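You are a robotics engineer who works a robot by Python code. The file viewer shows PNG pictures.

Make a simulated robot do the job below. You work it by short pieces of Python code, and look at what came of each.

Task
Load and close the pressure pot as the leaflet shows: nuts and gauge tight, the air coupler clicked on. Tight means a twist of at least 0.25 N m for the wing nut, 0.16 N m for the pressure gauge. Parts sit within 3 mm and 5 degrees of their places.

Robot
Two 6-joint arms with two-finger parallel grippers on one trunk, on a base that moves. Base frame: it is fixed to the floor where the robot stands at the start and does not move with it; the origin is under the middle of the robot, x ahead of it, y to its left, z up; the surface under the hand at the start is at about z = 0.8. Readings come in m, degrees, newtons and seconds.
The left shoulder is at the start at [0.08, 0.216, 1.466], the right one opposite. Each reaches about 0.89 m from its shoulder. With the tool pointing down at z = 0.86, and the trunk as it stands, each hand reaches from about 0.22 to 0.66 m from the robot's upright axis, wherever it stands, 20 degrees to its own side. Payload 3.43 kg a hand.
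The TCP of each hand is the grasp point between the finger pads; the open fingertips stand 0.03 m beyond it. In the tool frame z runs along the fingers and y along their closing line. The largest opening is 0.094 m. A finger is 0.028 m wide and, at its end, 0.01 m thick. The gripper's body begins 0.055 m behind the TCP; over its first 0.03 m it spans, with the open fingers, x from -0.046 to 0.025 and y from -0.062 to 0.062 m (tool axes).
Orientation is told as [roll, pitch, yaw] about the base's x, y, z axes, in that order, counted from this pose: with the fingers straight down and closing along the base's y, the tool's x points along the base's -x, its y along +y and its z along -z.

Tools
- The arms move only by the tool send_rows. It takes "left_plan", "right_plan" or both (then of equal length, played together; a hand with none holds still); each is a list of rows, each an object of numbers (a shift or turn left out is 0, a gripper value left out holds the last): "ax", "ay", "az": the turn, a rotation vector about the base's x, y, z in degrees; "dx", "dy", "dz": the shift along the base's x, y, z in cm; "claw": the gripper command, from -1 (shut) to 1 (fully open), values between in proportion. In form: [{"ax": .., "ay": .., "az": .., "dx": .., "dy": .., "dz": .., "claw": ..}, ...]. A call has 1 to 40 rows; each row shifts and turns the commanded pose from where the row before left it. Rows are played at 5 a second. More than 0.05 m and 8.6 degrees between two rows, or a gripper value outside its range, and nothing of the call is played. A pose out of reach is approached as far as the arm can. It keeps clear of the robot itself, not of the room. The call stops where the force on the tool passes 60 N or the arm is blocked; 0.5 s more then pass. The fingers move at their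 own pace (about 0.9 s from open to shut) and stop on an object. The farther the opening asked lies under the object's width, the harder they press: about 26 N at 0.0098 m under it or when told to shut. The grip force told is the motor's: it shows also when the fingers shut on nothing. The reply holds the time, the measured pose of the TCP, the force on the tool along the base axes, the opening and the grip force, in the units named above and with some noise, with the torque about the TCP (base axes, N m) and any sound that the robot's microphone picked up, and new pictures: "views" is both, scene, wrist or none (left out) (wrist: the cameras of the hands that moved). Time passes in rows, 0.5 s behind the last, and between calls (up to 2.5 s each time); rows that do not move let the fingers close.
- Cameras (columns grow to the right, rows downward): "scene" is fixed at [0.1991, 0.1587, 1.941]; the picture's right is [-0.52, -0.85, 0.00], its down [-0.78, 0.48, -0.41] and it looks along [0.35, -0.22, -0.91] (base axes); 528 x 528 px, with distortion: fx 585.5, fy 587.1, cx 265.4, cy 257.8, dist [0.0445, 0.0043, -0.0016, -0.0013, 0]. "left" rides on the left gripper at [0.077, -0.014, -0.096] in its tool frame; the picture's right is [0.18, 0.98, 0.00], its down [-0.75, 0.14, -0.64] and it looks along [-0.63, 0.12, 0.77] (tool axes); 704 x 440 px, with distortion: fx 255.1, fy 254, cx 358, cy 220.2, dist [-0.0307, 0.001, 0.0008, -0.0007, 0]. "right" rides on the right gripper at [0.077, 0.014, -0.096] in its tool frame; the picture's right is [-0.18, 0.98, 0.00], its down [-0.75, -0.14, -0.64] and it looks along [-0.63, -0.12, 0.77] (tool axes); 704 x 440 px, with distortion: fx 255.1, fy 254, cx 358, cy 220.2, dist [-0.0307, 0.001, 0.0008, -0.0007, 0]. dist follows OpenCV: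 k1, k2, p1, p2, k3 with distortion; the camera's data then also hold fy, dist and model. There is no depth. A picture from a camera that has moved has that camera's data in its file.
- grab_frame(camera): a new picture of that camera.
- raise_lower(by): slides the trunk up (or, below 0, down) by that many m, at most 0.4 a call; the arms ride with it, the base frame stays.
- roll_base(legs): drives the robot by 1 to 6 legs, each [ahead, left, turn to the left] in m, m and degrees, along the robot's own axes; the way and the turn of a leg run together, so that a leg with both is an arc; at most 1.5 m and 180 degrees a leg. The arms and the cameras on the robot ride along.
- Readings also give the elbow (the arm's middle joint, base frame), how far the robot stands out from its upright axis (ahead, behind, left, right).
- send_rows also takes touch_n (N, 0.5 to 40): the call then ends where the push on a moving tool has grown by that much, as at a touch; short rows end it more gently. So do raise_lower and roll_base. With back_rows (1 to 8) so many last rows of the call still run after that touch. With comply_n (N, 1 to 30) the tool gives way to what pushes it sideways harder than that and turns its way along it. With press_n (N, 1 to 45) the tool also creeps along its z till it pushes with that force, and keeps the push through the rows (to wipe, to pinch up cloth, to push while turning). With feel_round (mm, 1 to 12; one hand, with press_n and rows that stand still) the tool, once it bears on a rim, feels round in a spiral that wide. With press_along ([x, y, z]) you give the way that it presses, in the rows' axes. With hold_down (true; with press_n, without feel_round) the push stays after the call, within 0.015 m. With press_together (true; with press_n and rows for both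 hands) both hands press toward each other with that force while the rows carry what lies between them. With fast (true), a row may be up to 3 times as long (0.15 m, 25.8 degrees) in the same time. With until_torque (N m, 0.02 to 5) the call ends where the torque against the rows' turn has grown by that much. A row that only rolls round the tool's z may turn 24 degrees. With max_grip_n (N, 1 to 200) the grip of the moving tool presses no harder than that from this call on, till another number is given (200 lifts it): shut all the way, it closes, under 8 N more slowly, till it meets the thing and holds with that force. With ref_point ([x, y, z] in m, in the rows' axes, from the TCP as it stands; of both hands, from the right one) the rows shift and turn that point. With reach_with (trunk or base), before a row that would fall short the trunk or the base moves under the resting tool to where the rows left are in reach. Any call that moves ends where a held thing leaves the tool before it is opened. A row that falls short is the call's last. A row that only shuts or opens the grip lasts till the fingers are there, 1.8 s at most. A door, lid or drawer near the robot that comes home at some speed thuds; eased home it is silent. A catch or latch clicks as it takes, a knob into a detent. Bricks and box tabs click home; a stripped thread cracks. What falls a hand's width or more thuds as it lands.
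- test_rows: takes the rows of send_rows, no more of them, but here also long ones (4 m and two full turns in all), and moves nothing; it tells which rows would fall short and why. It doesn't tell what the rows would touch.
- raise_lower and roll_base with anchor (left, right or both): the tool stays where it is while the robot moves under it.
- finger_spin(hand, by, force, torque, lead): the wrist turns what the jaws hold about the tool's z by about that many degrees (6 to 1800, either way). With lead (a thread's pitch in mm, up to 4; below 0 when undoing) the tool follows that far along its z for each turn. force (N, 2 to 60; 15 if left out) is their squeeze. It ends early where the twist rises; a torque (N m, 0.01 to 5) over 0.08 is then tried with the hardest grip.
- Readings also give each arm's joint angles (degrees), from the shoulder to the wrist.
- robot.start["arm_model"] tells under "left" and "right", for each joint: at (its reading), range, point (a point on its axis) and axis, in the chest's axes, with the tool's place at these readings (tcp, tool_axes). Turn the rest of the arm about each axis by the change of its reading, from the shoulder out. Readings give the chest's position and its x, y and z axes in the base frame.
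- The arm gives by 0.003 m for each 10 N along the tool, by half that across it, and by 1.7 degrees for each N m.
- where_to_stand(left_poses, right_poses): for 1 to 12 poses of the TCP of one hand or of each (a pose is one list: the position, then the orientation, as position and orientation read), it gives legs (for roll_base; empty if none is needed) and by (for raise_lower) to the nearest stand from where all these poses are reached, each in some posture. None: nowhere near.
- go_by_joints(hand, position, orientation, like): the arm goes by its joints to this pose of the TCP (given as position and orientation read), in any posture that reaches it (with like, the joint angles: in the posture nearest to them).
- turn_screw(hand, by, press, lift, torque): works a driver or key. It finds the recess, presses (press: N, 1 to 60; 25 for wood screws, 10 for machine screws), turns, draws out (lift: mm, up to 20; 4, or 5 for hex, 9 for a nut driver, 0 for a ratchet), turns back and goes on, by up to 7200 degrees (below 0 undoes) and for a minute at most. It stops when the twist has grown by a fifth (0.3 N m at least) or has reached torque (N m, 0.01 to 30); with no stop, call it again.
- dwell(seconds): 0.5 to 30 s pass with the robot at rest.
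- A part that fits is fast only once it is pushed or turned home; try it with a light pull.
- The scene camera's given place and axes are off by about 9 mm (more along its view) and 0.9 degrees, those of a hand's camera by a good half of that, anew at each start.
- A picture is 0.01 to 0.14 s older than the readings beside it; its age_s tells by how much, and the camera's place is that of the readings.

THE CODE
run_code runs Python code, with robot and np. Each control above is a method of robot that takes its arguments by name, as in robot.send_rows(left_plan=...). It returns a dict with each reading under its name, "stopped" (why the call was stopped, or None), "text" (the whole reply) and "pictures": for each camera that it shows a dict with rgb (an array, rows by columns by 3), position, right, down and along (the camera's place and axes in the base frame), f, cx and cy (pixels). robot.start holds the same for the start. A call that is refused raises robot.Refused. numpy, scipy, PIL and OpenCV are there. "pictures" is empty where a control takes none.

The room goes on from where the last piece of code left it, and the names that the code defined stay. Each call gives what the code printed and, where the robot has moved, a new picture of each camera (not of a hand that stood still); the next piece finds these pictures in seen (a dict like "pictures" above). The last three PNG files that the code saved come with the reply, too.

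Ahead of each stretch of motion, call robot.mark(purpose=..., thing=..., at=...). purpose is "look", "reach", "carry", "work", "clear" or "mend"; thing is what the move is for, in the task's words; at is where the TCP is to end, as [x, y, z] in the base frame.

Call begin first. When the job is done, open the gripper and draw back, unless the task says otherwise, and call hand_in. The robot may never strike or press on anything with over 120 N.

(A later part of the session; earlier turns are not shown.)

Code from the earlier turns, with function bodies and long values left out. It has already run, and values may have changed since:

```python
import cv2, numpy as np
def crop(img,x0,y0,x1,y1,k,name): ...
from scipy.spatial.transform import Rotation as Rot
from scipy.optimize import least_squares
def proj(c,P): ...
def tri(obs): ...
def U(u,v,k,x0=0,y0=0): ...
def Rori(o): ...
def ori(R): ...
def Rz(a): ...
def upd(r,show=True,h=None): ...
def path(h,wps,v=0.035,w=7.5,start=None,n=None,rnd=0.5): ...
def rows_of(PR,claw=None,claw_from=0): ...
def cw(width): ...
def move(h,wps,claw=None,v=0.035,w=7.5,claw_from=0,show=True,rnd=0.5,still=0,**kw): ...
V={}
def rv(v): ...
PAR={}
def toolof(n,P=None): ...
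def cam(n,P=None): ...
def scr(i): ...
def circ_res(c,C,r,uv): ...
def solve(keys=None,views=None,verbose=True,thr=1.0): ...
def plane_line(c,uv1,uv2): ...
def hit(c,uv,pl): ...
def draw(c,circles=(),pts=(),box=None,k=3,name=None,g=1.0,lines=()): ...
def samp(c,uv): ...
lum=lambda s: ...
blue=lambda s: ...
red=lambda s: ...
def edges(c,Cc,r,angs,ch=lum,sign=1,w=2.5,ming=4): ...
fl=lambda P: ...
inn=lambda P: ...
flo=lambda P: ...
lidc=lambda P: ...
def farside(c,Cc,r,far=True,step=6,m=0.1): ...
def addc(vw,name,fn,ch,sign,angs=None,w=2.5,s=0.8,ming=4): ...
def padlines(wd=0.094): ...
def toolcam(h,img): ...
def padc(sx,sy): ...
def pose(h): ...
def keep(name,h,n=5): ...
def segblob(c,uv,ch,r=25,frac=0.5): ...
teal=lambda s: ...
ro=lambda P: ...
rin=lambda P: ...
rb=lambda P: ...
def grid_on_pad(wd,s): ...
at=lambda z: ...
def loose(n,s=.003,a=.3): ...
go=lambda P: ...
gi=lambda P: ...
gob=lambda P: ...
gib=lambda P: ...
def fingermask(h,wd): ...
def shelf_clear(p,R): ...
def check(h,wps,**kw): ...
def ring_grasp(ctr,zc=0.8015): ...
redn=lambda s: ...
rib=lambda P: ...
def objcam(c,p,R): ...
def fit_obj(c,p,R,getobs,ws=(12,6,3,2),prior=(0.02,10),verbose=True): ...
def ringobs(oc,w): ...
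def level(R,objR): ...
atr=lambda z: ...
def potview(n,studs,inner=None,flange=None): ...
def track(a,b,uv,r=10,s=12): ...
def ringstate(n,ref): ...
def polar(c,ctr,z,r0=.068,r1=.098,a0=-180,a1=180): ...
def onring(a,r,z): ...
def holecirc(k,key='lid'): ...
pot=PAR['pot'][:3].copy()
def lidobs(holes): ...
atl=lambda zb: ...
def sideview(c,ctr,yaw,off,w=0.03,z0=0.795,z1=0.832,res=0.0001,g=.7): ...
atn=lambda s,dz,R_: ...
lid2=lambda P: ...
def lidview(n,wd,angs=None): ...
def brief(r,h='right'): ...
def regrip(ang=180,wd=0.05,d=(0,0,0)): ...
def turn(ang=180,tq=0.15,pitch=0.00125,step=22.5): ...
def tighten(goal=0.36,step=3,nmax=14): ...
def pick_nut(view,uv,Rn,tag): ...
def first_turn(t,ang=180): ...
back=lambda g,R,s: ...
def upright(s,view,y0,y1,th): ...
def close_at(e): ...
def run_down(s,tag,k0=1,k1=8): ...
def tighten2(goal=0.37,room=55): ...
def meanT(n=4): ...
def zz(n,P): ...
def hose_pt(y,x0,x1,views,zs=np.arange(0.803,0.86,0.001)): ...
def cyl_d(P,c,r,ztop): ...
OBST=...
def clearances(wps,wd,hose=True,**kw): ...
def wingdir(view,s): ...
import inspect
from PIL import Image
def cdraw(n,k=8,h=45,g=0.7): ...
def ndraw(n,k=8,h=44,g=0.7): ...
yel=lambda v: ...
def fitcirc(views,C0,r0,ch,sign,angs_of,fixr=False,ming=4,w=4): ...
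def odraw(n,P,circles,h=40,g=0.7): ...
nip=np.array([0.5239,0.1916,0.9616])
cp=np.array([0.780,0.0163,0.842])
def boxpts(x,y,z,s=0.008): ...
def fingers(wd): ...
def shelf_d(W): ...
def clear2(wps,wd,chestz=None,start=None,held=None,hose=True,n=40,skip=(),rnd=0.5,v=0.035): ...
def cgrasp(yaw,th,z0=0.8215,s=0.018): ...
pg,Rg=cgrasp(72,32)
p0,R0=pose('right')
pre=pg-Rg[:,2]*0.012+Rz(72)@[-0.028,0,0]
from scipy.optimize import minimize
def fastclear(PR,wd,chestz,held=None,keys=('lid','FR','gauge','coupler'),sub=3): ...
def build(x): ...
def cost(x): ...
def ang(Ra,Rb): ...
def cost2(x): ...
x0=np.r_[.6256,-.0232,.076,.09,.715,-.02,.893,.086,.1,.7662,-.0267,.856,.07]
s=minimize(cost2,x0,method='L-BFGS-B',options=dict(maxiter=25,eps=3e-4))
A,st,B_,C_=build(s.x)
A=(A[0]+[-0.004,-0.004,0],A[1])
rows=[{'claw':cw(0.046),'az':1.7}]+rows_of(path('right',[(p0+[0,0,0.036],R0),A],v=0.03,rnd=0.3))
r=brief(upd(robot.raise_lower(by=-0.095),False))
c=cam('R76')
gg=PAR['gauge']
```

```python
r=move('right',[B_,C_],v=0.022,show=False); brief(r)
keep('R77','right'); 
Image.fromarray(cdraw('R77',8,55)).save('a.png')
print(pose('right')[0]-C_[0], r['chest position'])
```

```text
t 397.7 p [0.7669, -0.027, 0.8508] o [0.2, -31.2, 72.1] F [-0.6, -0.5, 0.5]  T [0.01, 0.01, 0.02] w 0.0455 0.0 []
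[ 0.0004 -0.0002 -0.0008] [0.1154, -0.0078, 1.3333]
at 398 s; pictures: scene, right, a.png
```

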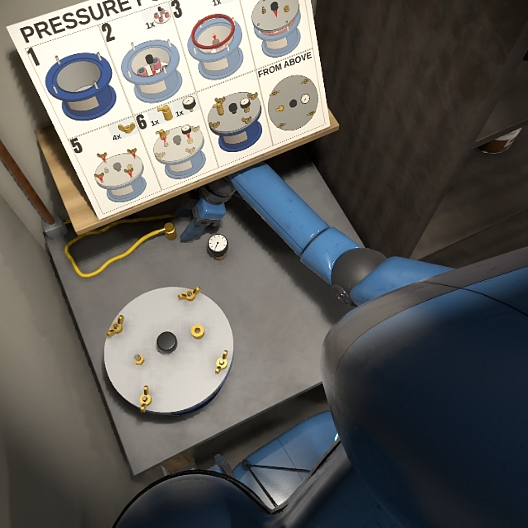

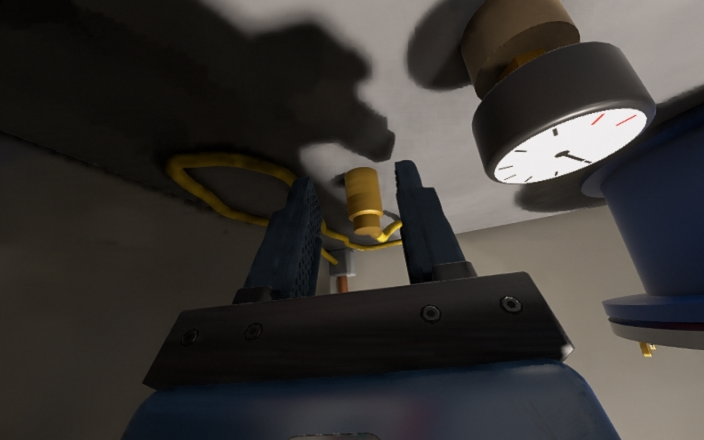

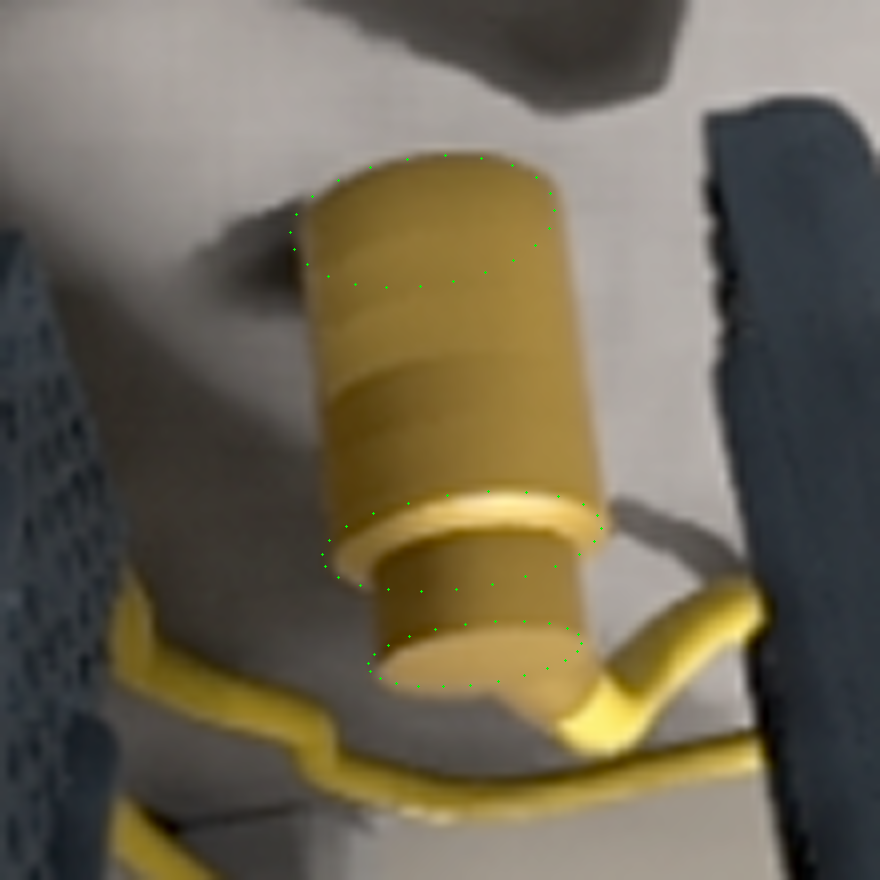

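```python
def boxo(n,h):
    u=proj(cam(n),np.r_[cp[:2],0.822])[0]; return int(u[0]-h),int(u[1]-h)
o77=boxo('R77',55)
cpo=cp.copy(); cp=np.array([0.7802,0.0153,0.839]); o74=boxo('R74',35); o62=boxo('R62',35); cp=cpo
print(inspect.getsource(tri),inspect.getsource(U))
be=tri([(cam('R77'),U(578,690,8,*o77)),(cam('R74'),U(487,1325-700,10,*o74)),(cam('R62'),U(1376-700,1213-700,10,*o62))]); print(be)
tp=tri([(cam('R77'),U(482,660,8,*o77)),(cam('R74'),U(277,1160-700,10,*o74)),(cam('R62'),U(1113-700,1270-700,10,*o62))]); print(tp)
pg2=pg+Rg[:,1]*0.0007+[0,0,0.0005]
r=move('right',[(pg2,Rg)],v=0.012,show=False); brief(r)
keep('R78','right'); Image.fromarray(cdraw('R78',7,65)).save('a.png'); print(pose('right')[0]-pg2)
```

```text
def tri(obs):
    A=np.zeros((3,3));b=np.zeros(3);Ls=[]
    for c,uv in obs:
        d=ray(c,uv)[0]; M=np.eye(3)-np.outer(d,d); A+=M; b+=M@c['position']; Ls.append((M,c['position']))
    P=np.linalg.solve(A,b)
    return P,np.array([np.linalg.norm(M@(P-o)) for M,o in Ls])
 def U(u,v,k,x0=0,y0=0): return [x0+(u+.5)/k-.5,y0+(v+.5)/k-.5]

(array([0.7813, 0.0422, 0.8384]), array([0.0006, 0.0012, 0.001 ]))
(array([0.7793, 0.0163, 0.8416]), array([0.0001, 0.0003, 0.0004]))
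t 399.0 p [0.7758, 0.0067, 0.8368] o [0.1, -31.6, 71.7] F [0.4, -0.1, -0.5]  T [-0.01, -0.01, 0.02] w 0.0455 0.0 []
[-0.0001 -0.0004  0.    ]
at 399 s; pictures: scene, right, a.png
```

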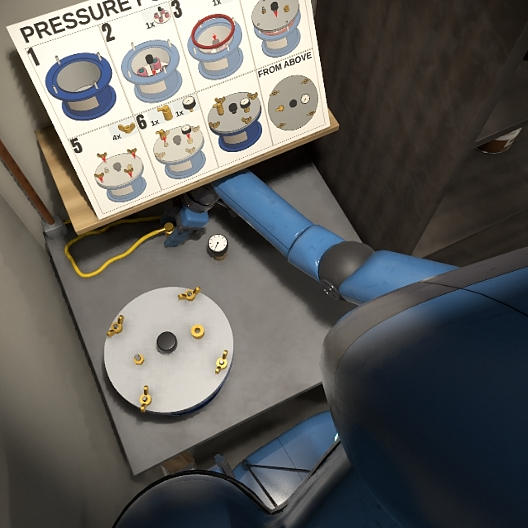

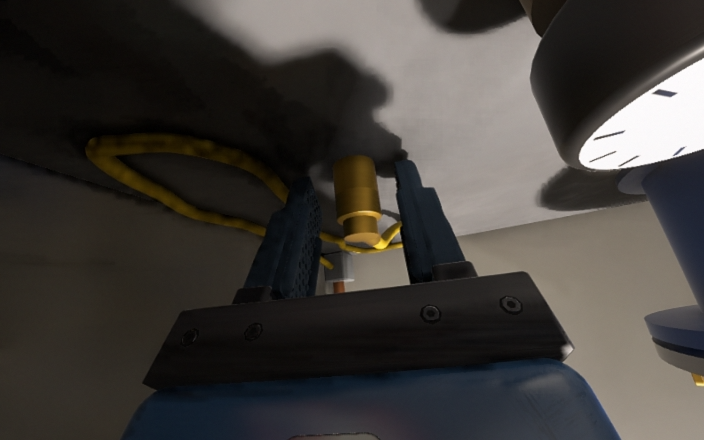

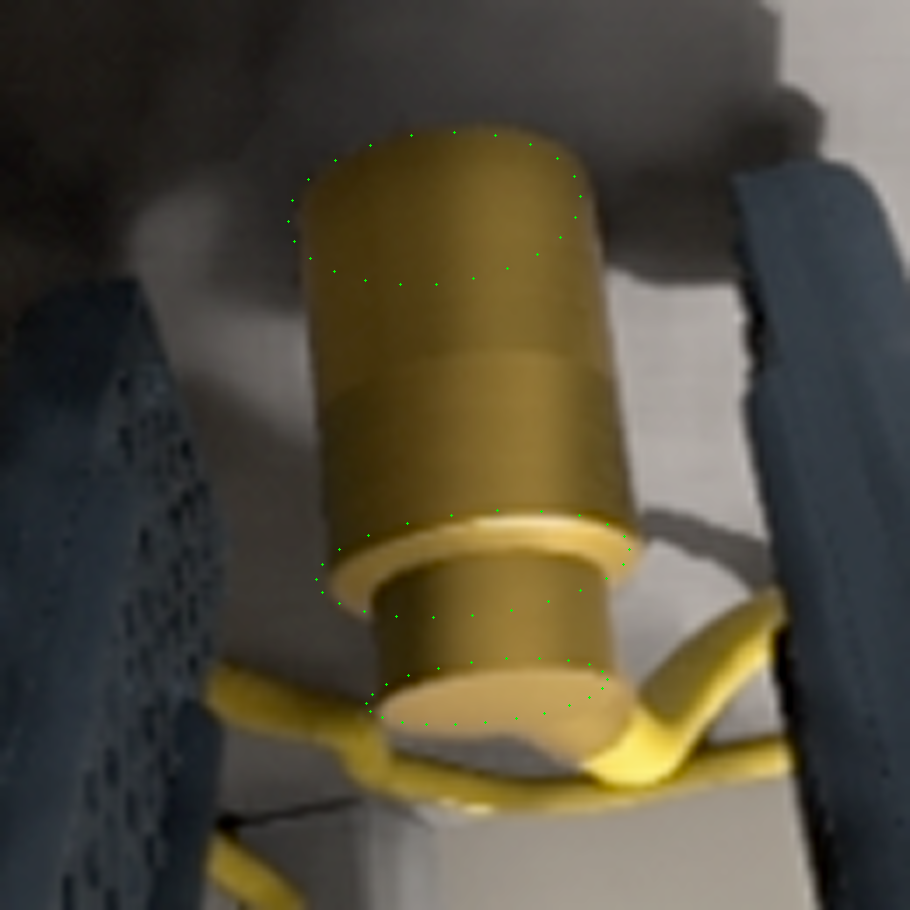

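```python
cp=np.array([0.7792,0.0164,0.842]); OBST['coupler']=(cp,0.012,0.842)
r=brief(upd(robot.send_rows(right_plan=[{'claw':-1}]),False))
keep('R79','right'); Image.fromarray(cdraw('R79',7,65)).save('a.png')
pG,RG=pose('right')
aa=np.linspace(0,2*np.pi,12,endpoint=False)
cw_pts=np.r_[np.concatenate([np.c_[cp[0]+.012*np.cos(aa),cp[1]+.012*np.sin(aa),z+0*aa] for z in(.8,.82,.84)]),[[0.7813,0.042,0.834],[0.782,0.07,0.83]]]
heldC=(cw_pts-pG)@RG
def build3(x): return [(x[0:3],Rori([0,-x[3]*500,x[4]*500])),(x[5:8],Rori([0,-x[8]*500,x[9]*500]))]
def cost3(x):
    w=[(pG+[-0.002,0,0.012],RG)]+build3(x); up=(w[-1][0]+[0,0,0.11],w[-1][1])
    k=('lid','FR','gauge')
    D=np.r_[fastclear(path('right',w,n=16,start=(pG,RG)),.024,1.333,heldC,k),fastclear(path('right',[up],n=6,start=w[-1]),.024,1.40,heldC,k)]
    L=np.linalg.norm(w[1][0]-pG)+np.linalg.norm(w[2][0]-w[1][0])+np.linalg.norm(up[0]-[.52,.18,1.02])
    return (np.maximum(0.018-D,0)**2).sum()*1e4+L*2+0.02*(ang(RG,w[1][1])+ang(w[1][1],w[2][1])+ang(w[2][1],RG))
x0=np.r_[.75,-.0,.87,.08,.13,.636,-.005,.91,.08,.12]
s=minimize(cost3,x0,method='L-BFGS-B',options=dict(maxiter=25,eps=3e-4)); print(s.fun,cost3(x0))
wo=[(pG+[-0.002,0,0.012],RG)]+build3(s.x)
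for w_ in wo: print(w_[0],ori(w_[1]))
clear2(wo,.024,held=heldC,hose=False,skip=('coupler',)); clear2([(wo[-1][0]+[0,0,.11],wo[-1][1])],.024,chestz=1.44,start=wo[-1],held=heldC,hose=False,skip=('coupler',)); check('right',wo)
```

```text
t 399.9 p [0.7758, 0.0069, 0.837] o [0.0, -31.9, 71.8] F [-0.5, 0.1, -0.3] [-0.18, 0.13, 0.29] T [-0.02, 0.01, -0.01] w 0.0229 26.3 []
0.773755317982023 3.3332216831558314
[0.7743 0.0075 0.8495] [ -0.0131 -31.9474  71.7685]
[0.7345 0.0229 0.8346] [  0.     -31.8655  71.661 ]
[ 0.6201 -0.0016  0.8948] [  0.     -31.8588  71.6546]
{'shelf': (0.0189, 24), 'lid': (0.0191, 40), 'FR': (0.0184, 40), 'gauge': (0.0179, 29), 'table': (-0.0, 0)} ikerr 0.0 q end [-17.  10.   0. 102.  26. -92. -49.] max dq [0. 1. 0. 2. 0. 1. 1.]
{'shelf': (0.0181, 40), 'lid': (0.0191, 17), 'FR': (0.0184, 29)} ikerr 0.0 q end [-17.  10.   0. 102.  26. -93. -49.] max dq [0. 0. 0. 1. 0. 0. 0.]
shelf clearance 0.0189 | every row is in reach
at 400 s; pictures: scene, right, a.png
```

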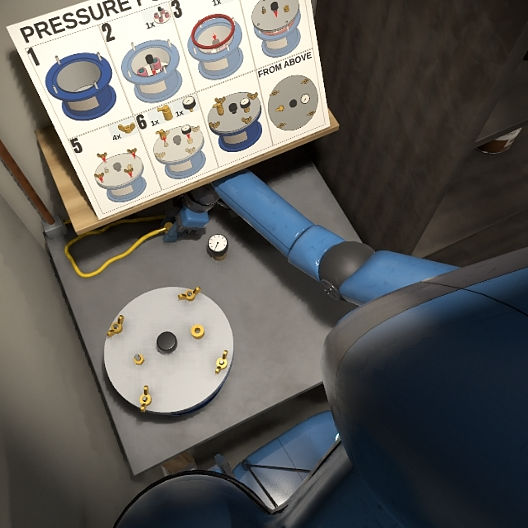

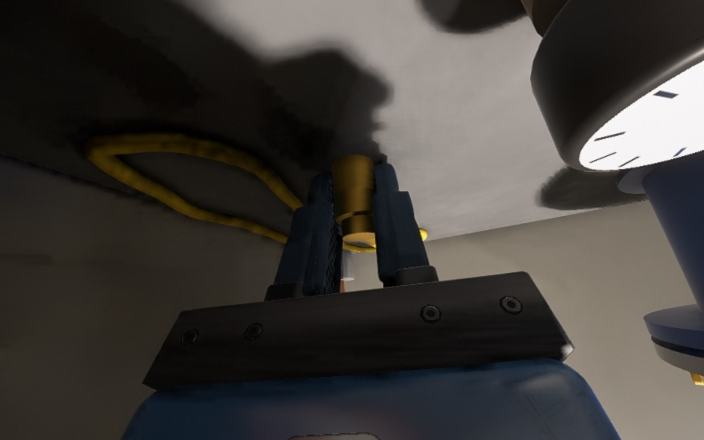

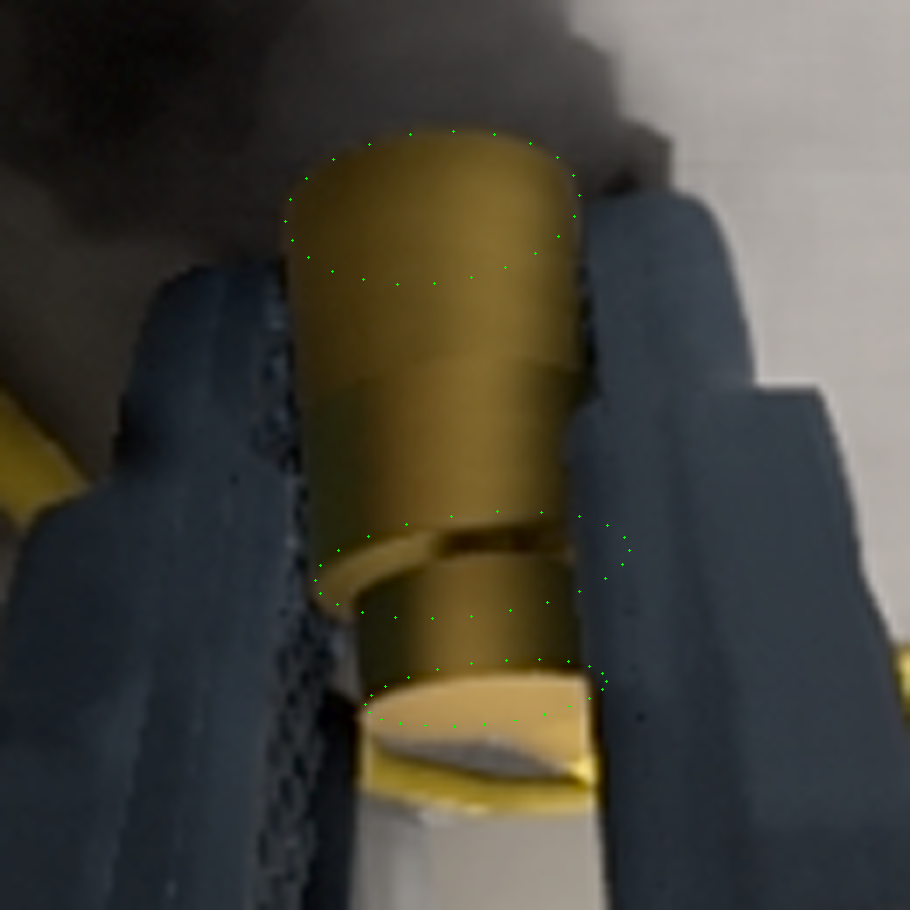

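```python
wo=[(pG+[-0.002,0,0.010],RG),(np.array([0.73,0.021,0.846]),RG),(np.array([0.62,-0.002,0.882]),RG)]
clear2(wo,.024,held=heldC,hose=False,skip=('coupler',),rnd=0.3,v=0.02)
t=robot.test_rows(right_plan=rows_of(path('right',wo)))['text']; print(t)
assert 'every row' in t
robot.mark(purpose='carry',thing='air coupler',at=list(map(float,np.r_[nip[:2],0.9417]+pG-np.r_[cp[:2],0.8])))
r=move('right',wo,v=0.02,rnd=0.3,show=False); brief(r)
```

```text
{'shelf': (0.0175, 21), 'lid': (0.0192, 40), 'FR': (0.0186, 40), 'gauge': (0.0155, 30), 'table': (0.0, 0)} ikerr 0.0 q end [-17.  10.   0. 100.  26. -90. -50.] max dq [0. 1. 0. 1. 0. 1. 1.]
every row is in reach
t 402.7 p [0.6198, -0.0019, 0.8816] o [0.0, -31.8, 71.8] F [0.0, 0.2, -1.3]  T [-0.03, 0.02, -0.05] w 0.0231 25.8 []
at 403 s; pictures: scene, right
```

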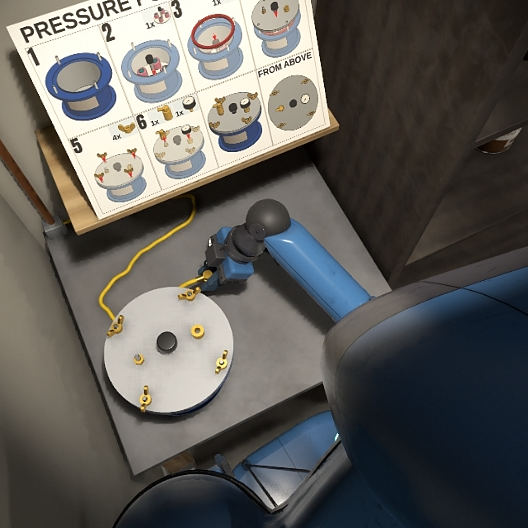

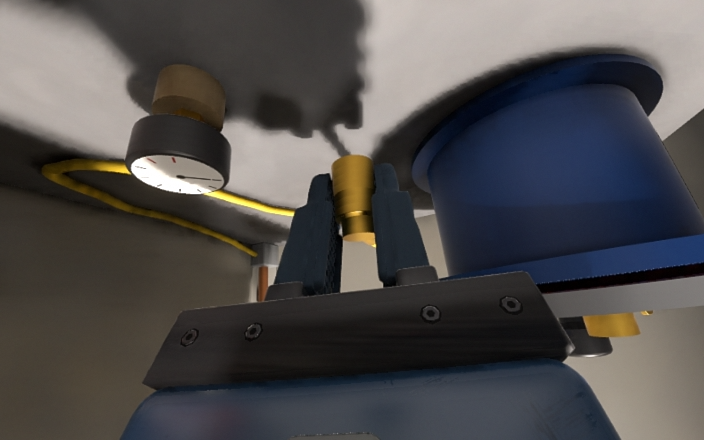

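```python
keep('R80','right'); keep('S27','scene')
p0,R0=pose('right')
clear2([(p0+[0,0,.135],R0)],.024,chestz=1.468,held=heldC,hose=False,skip=('coupler',))
r=brief(upd(robot.raise_lower(by=0.135,touch_n=6),False)); print(r['stopped'],r['chest position'])
```

```text
{'shelf': (0.0163, 40), 'lid': (0.0193, 18), 'FR': (0.0186, 0), 'gauge': (0.0335, 0)} ikerr 0.0 q end [-17.  10.   0. 100.  26. -90. -50.] max dq [0. 0. 0. 1. 0. 1. 0.]
t 411.6 p [0.6199, -0.0039, 1.0163] o [0.0, -31.8, 71.8] F [1.2, -0.2, -1.0]  T [-0.1, 0.02, -0.07] w 0.0231 26.2 []
None [0.1166, -0.0074, 1.4665]
at 412 s; pictures: scene, right, left
```

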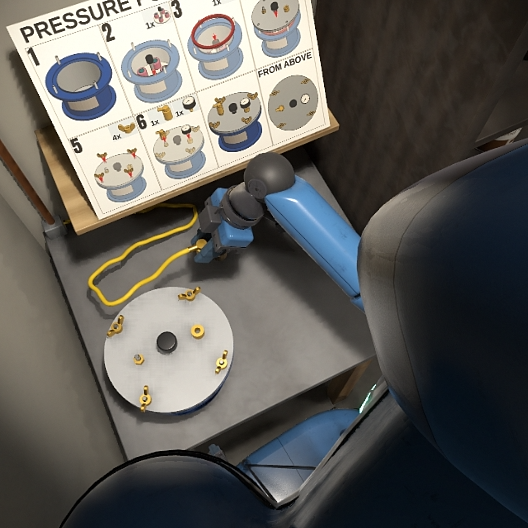

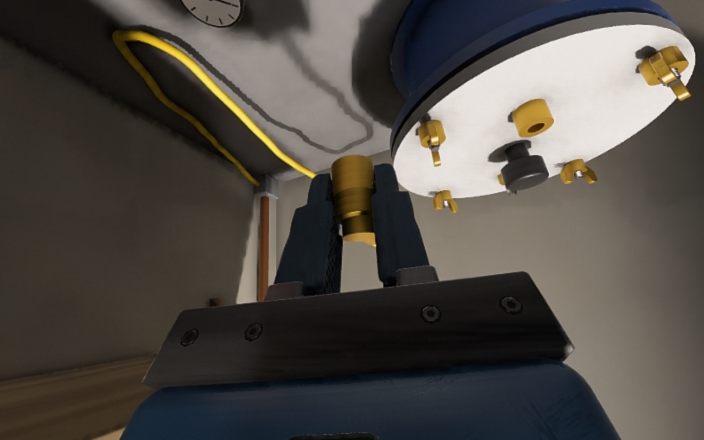

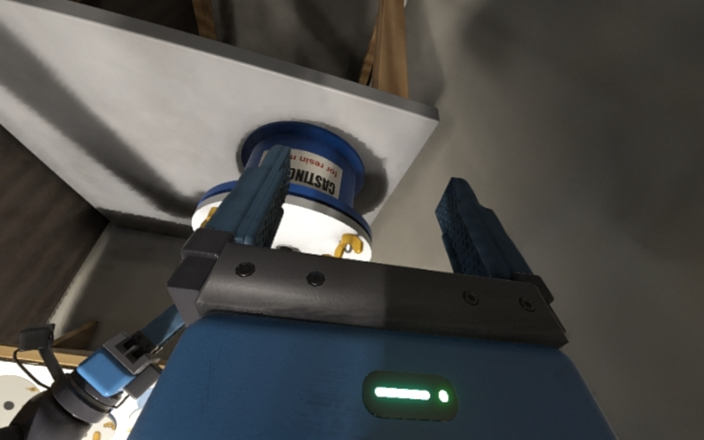

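```python
p,R=lidview('R81',.0231)
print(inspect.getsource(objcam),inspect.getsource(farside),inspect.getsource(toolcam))
c=cam('R79'); pG,RG=toolof('R79')
az=np.degrees(np.arctan2(*(c['position']-cp)[1::-1]))
def cobs(oc,w):
    a=np.degrees(np.arctan2(oc['position'][1],oc['position'][0])); oc=dict(oc); oc['cam']=None
    return [([0,0,0],.012,edges(oc,[0,0,0],.012,a+np.arange(-70,71,5),yel,-1,w,2)),
            ([0,0,.042],.009,edges(oc,[0,0,.042],.009,a+np.arange(-55,56,5),lum,-1,w,2))]
x=np.r_[cp[:2],0.8]
for w in (4,2):
    ob_=cobs(objcam(c,x,np.eye(3)),w)
    s=least_squares(lambda y:np.concatenate([circ_res(objcam(c,y,np.eye(3)),np.array(o[0],float),o[1],o[2]) for o in ob_]+[(y-np.r_[cp[:2],.8])/0.0005]),x,x_scale=1e-3,loss='cauchy'); x=s.x
print(x,np.median(abs(s.fun)),[len(o[2]) for o in ob_])
b_t=(x-pG)@RG; Rc_t=RG.T.copy(); print('bottom in tool',b_t)
def cshow(n,extra=()):
    p,R=toolof(n); oc=objcam(cam(n),p+R@b_t,R@Rc_t)
    return draw(oc,circles=[([0,0,0],.012),([0,0,.042],.009)]+list(extra),box=(300,100,410,260),k=6,g=.7)
Image.fromarray(np.hstack([cshow(n) for n in('R79','R80','R81')])).save('a.png')
Rn=Rz(-1.0)@Rc_t.T; pn=nip+[0,0,0.007]-Rn@b_t
wn=[(np.r_[pn[:2]-[ -0.003,0.004],1.017],Rn),(pn,Rn)]
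clear2(wn,.024,held=heldC,hose=False,skip=('coupler',),rnd=0.3,v=0.02); check('right',wn+[(pn-[0,0,.03],Rn)])
```

```text
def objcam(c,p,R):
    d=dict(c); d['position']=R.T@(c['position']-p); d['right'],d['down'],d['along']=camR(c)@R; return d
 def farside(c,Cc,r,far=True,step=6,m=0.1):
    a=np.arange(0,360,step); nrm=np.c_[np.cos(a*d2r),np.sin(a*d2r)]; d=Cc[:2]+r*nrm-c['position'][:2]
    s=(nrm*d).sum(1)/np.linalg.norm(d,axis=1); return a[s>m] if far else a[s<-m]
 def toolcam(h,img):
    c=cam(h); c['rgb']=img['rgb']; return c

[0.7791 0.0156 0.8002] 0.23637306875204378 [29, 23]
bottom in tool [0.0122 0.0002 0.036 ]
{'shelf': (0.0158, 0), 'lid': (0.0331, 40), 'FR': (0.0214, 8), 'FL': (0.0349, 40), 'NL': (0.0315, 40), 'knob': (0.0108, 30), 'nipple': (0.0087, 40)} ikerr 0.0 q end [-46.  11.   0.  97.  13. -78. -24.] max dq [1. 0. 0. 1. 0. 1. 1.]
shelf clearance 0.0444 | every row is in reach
at 412 s; pictures: scene, a.png
```

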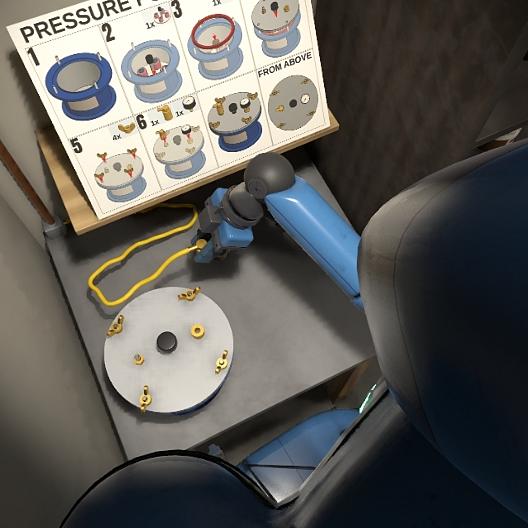

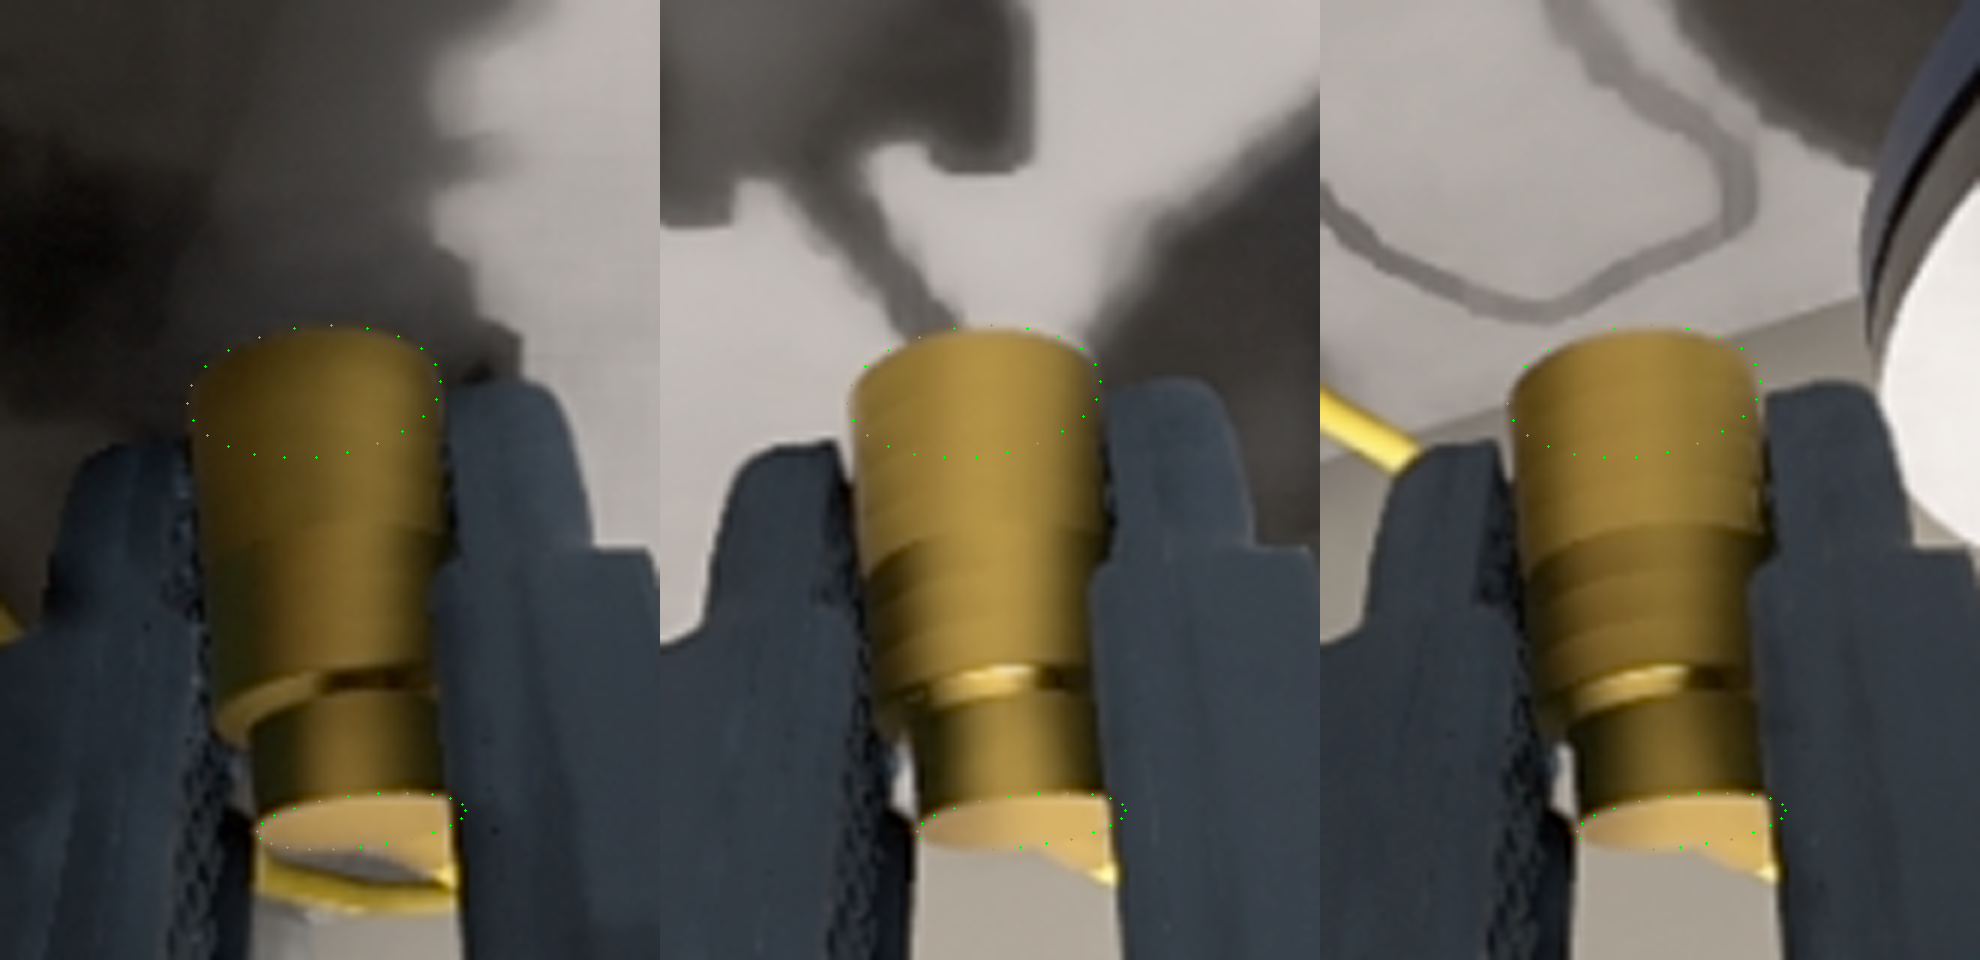

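```python
b_t=b_t+np.array([0.0001,0.0003,-0.0001])@RG
r=move('right',wn,v=0.022,rnd=0.3,show=False,still=2); brief(r)
p,R=lidview('R82',.0231); keep('S28','scene'); keep('L21','left')
print('bottom - nipple',p+R@b_t-nip,'axis',(R@Rc_t)[:,2])
c=cam('R82')
a=cshow('R82'); b=draw(c,circles=[(nip,.003),(np.r_[nip[:2],.9417],.0087),(np.r_[pot[:2],.9347],.112),(np.r_[pot[:2],.969],.015)],box=(280,70,440,230),k=6,g=.7)
Image.fromarray(np.hstack([a,b])).save('a.png')
```

```text
t 414.5 p [0.5211, 0.1826, 1.0057] o [0.0, -32.0, 70.9] F [0.0, -2.0, -0.4] [0.07, -1.61, -0.59] T [-0.06, 0.02, -0.13] w 0.0231 25.9 []
bottom - nipple [ 0.0001 -0.0002  0.0081] axis [-0.0002 -0.0009  1.    ]
at 418 s; pictures: scene, right, a.png
```

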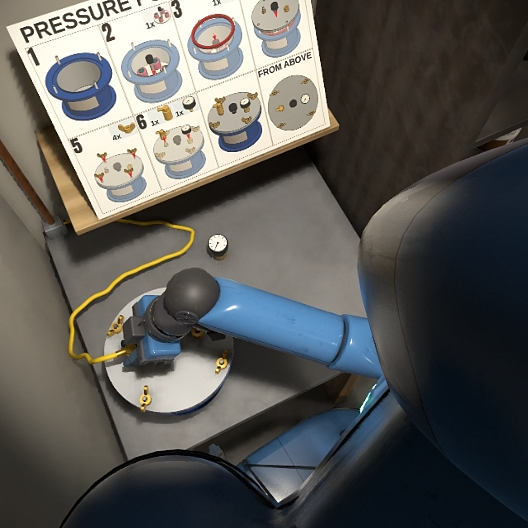

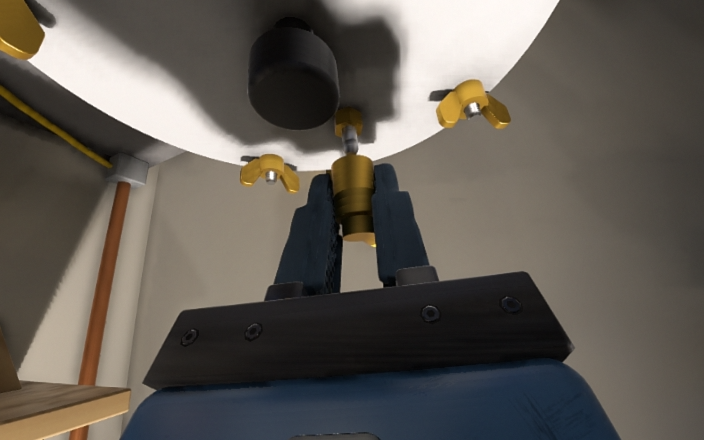

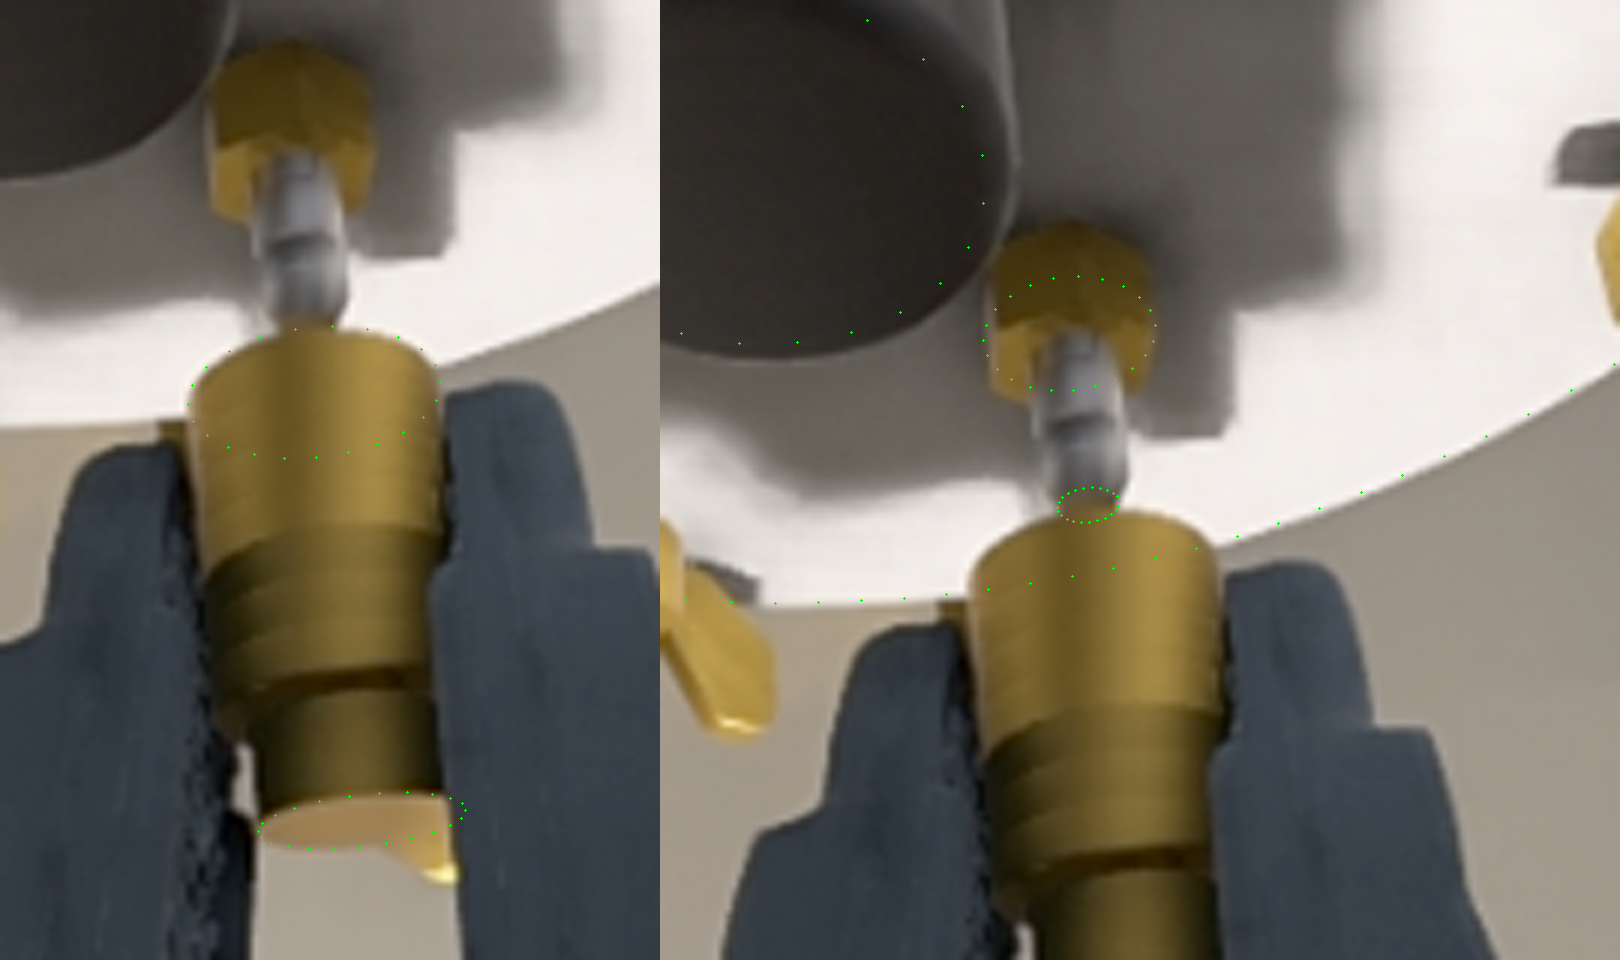

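```python
pA=p.copy(); off=p-pose('right')[0]
r=brief(upd(robot.send_rows(right_plan=[{'dz':-0.4,'dy':0.015,'dx':-0.005}]*2+[{'dz':-0.2}]*10,touch_n=6),False))
p,R=lidview('R83',.0231); print('bottom - nipple',p+R@b_t-nip,'axis',(R@Rc_t)[:,2])
Image.fromarray(cshow('R83')).save('a.png')
```

```text
t 419.4 p [0.5198, 0.1824, 0.9936] o [0.1, -31.8, 71.0] F [-1.5, -2.7, -1.5]  T [-0.18, 0.07, -0.13] w 0.0231 25.9 ["stopped in row 6 (right hand): the force on the tool changed by as much as was asked; the commanded pose now lies on the row's line, as far along as the tool got"]
bottom - nipple [-0.0005 -0.0006 -0.0043] axis [0.0023 0.002  1.    ]
at 419 s; pictures: scene, right, a.png
```

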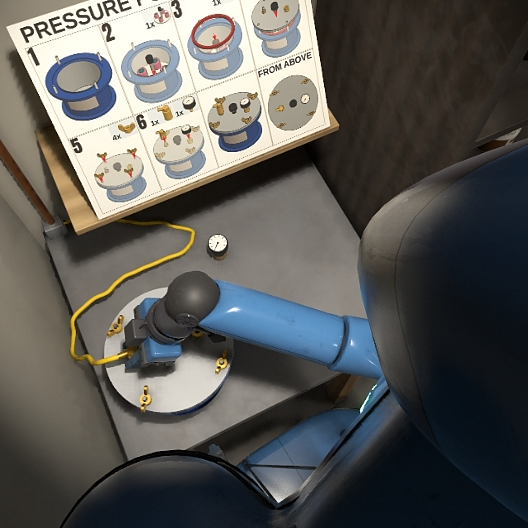

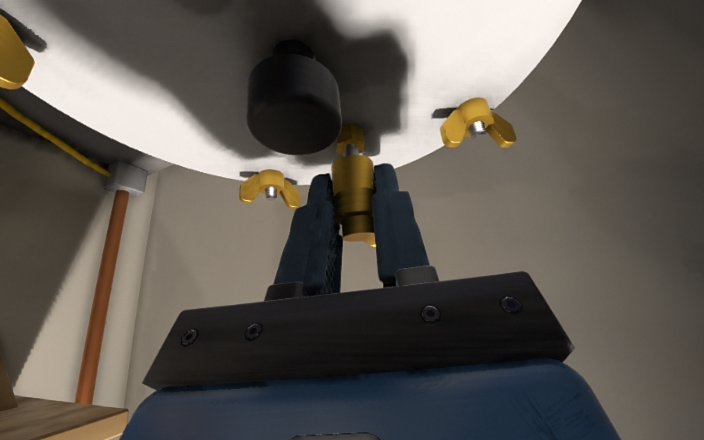

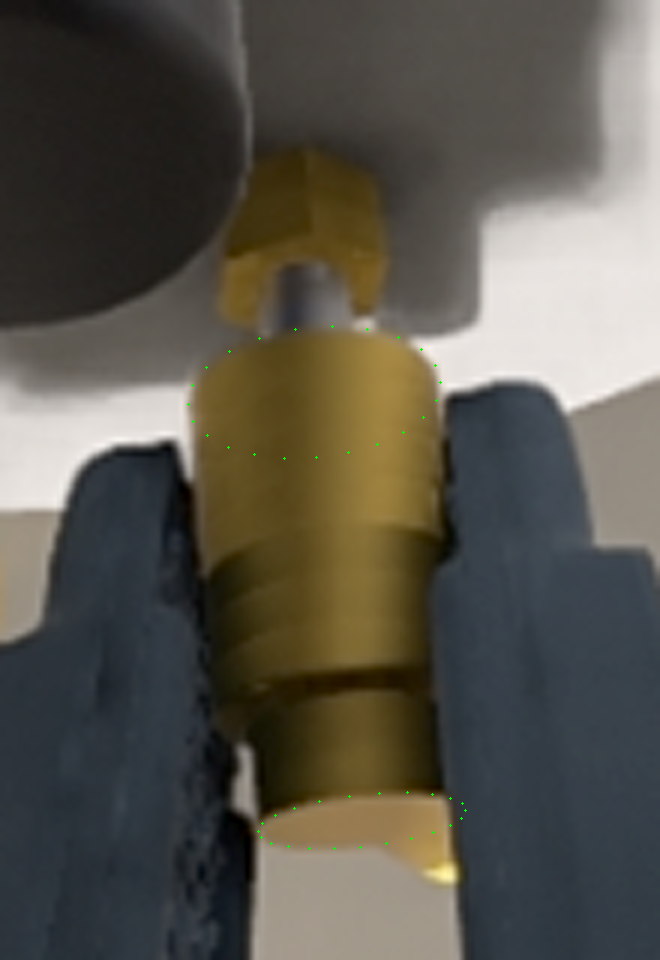

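```python
robot.mark(purpose='work',thing='air coupler',at=list(map(float,p-[0,0,0.014])))
r=brief(upd(robot.send_rows(right_plan=[{'dz':-0.2,'dx':-0.02,'dy':-0.01}]+[{'dz':-0.2}]*8,touch_n=15),False))
p,R=lidview('R84',.0231); print('bottom - nipple',p+R@b_t-nip,'axis',(R@Rc_t)[:,2])
Image.fromarray(cshow('R84')).save('a.png')
```

```text
t 421.8 p [0.5204, 0.1821, 0.9854] o [0.0, -32.2, 70.8] F [-0.5, -0.6, -1.1]  T [-0.11, 0.04, -0.11] w 0.0231 26.1 ["stopped in row 9 (right hand): the force on the tool changed by as much as was asked; the commanded pose now lies on the row's line, as far along as the tool got"]
bottom - nipple [-0.0005 -0.0006 -0.0127] axis [-0.0024 -0.0044  1.    ]
at 422 s; pictures: scene, right, a.png
```

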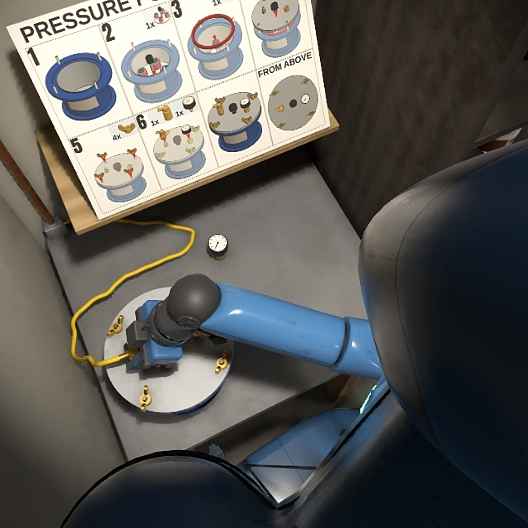

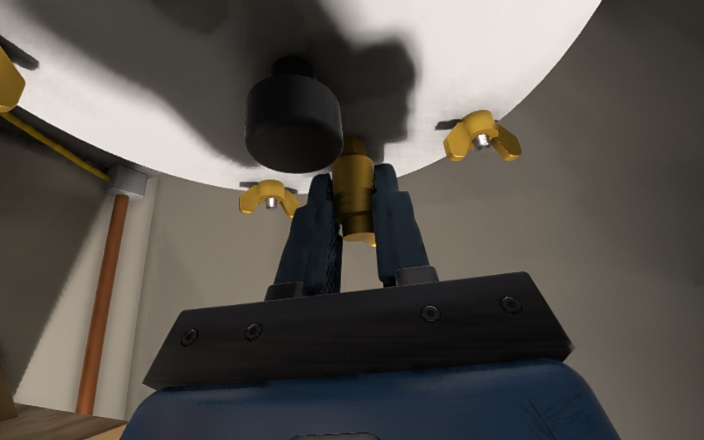

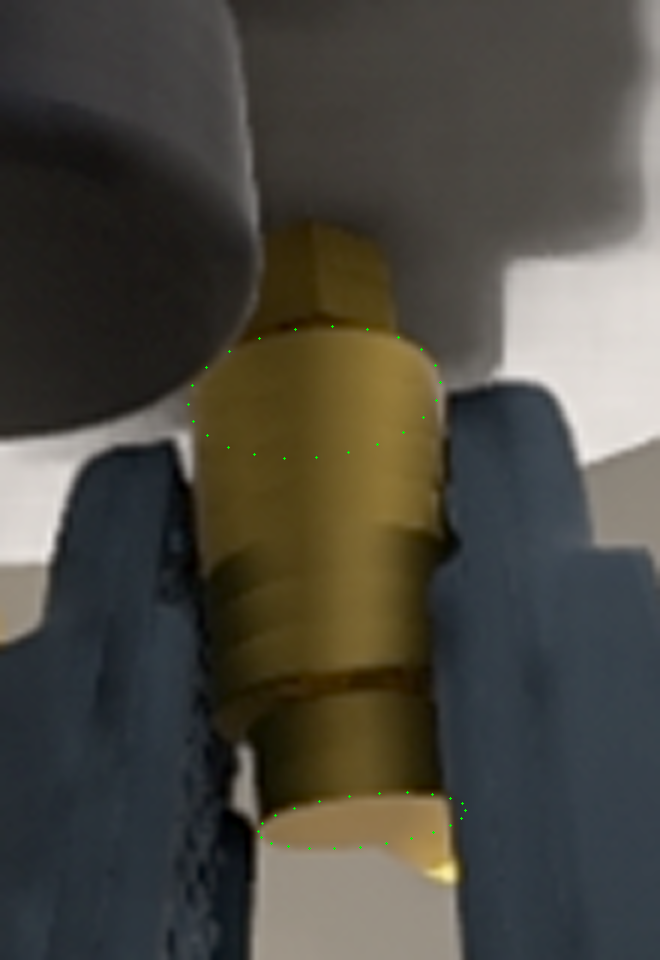

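```python
r=brief(upd(robot.send_rows(right_plan=[{'dz':-0.2}]*4+[{'dz':0.0}]*2),False))
p,R=lidview('R85',.0231); print('bottom - nipple',p+R@b_t-nip,'axis',(R@Rc_t)[:,2])
Image.fromarray(cshow('R85')).save('a.png'); print([k for k in r if k not in('text',)][-12:])
```

```text
t 423.0 p [0.5202, 0.1819, 0.9851] o [-0.2, -32.8, 71.0] F [-3.5, -4.6, 14.2] [-2.06, -4.79, 15.38] T [-0.1, 0.04, -0.11] w 0.0231 25.8 []
bottom - nipple [-0.0003 -0.0007 -0.0129] axis [-0.0077 -0.0132  0.9999]
['right_wrist_torque', 'right_grip_width', 'right_finger_force', 'right_joint angles', 'right_elbow', "right joints allow a turn about the tool's z of", 'trunk travel left (down, up)', 'robot x, y, heading', 'stands out', 'chest position', 'chest axes', 'pictures']
at 423 s; pictures: scene, a.png
```

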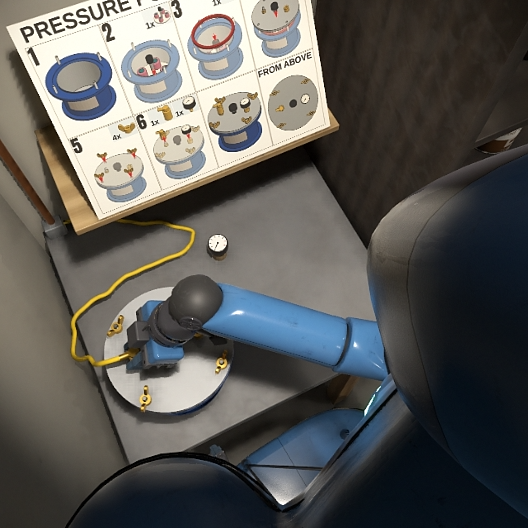

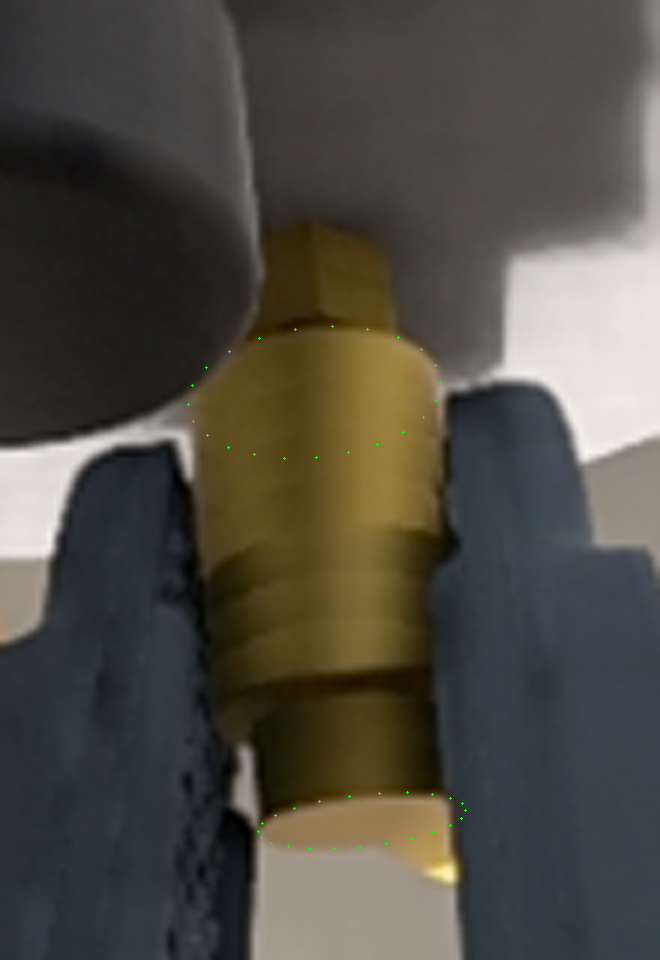

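```python
refc=list(map(float,R@b_t+[0,0,0.007]))
r=brief(upd(robot.send_rows(right_plan=[{'dz':-0.15,'dx':-0.025,'dy':-0.045,'ax':-0.37,'ay':0.2}]*3+[{'dz':0.0}]*2,ref_point=refc),False))
p,R=lidview('R86',.0231); print('bottom - nipple',p+R@b_t-nip,'axis',(R@Rc_t)[:,2])
Image.fromarray(cshow('R86')).save('a.png')
```

```text
t 424.1 p [0.5203, 0.1827, 0.9821] o [0.2, -31.9, 70.6] F [0.2, -4.5, 13.9] [-0.87, -4.32, 14.79] T [0.07, -0.14, -0.08] w 0.0231 26.0 ['heard: snap']
bottom - nipple [-0.0004 -0.0006 -0.0165] axis [ 0.0023 -0.0004  1.    ]
at 424 s; pictures: scene, right, a.png
```

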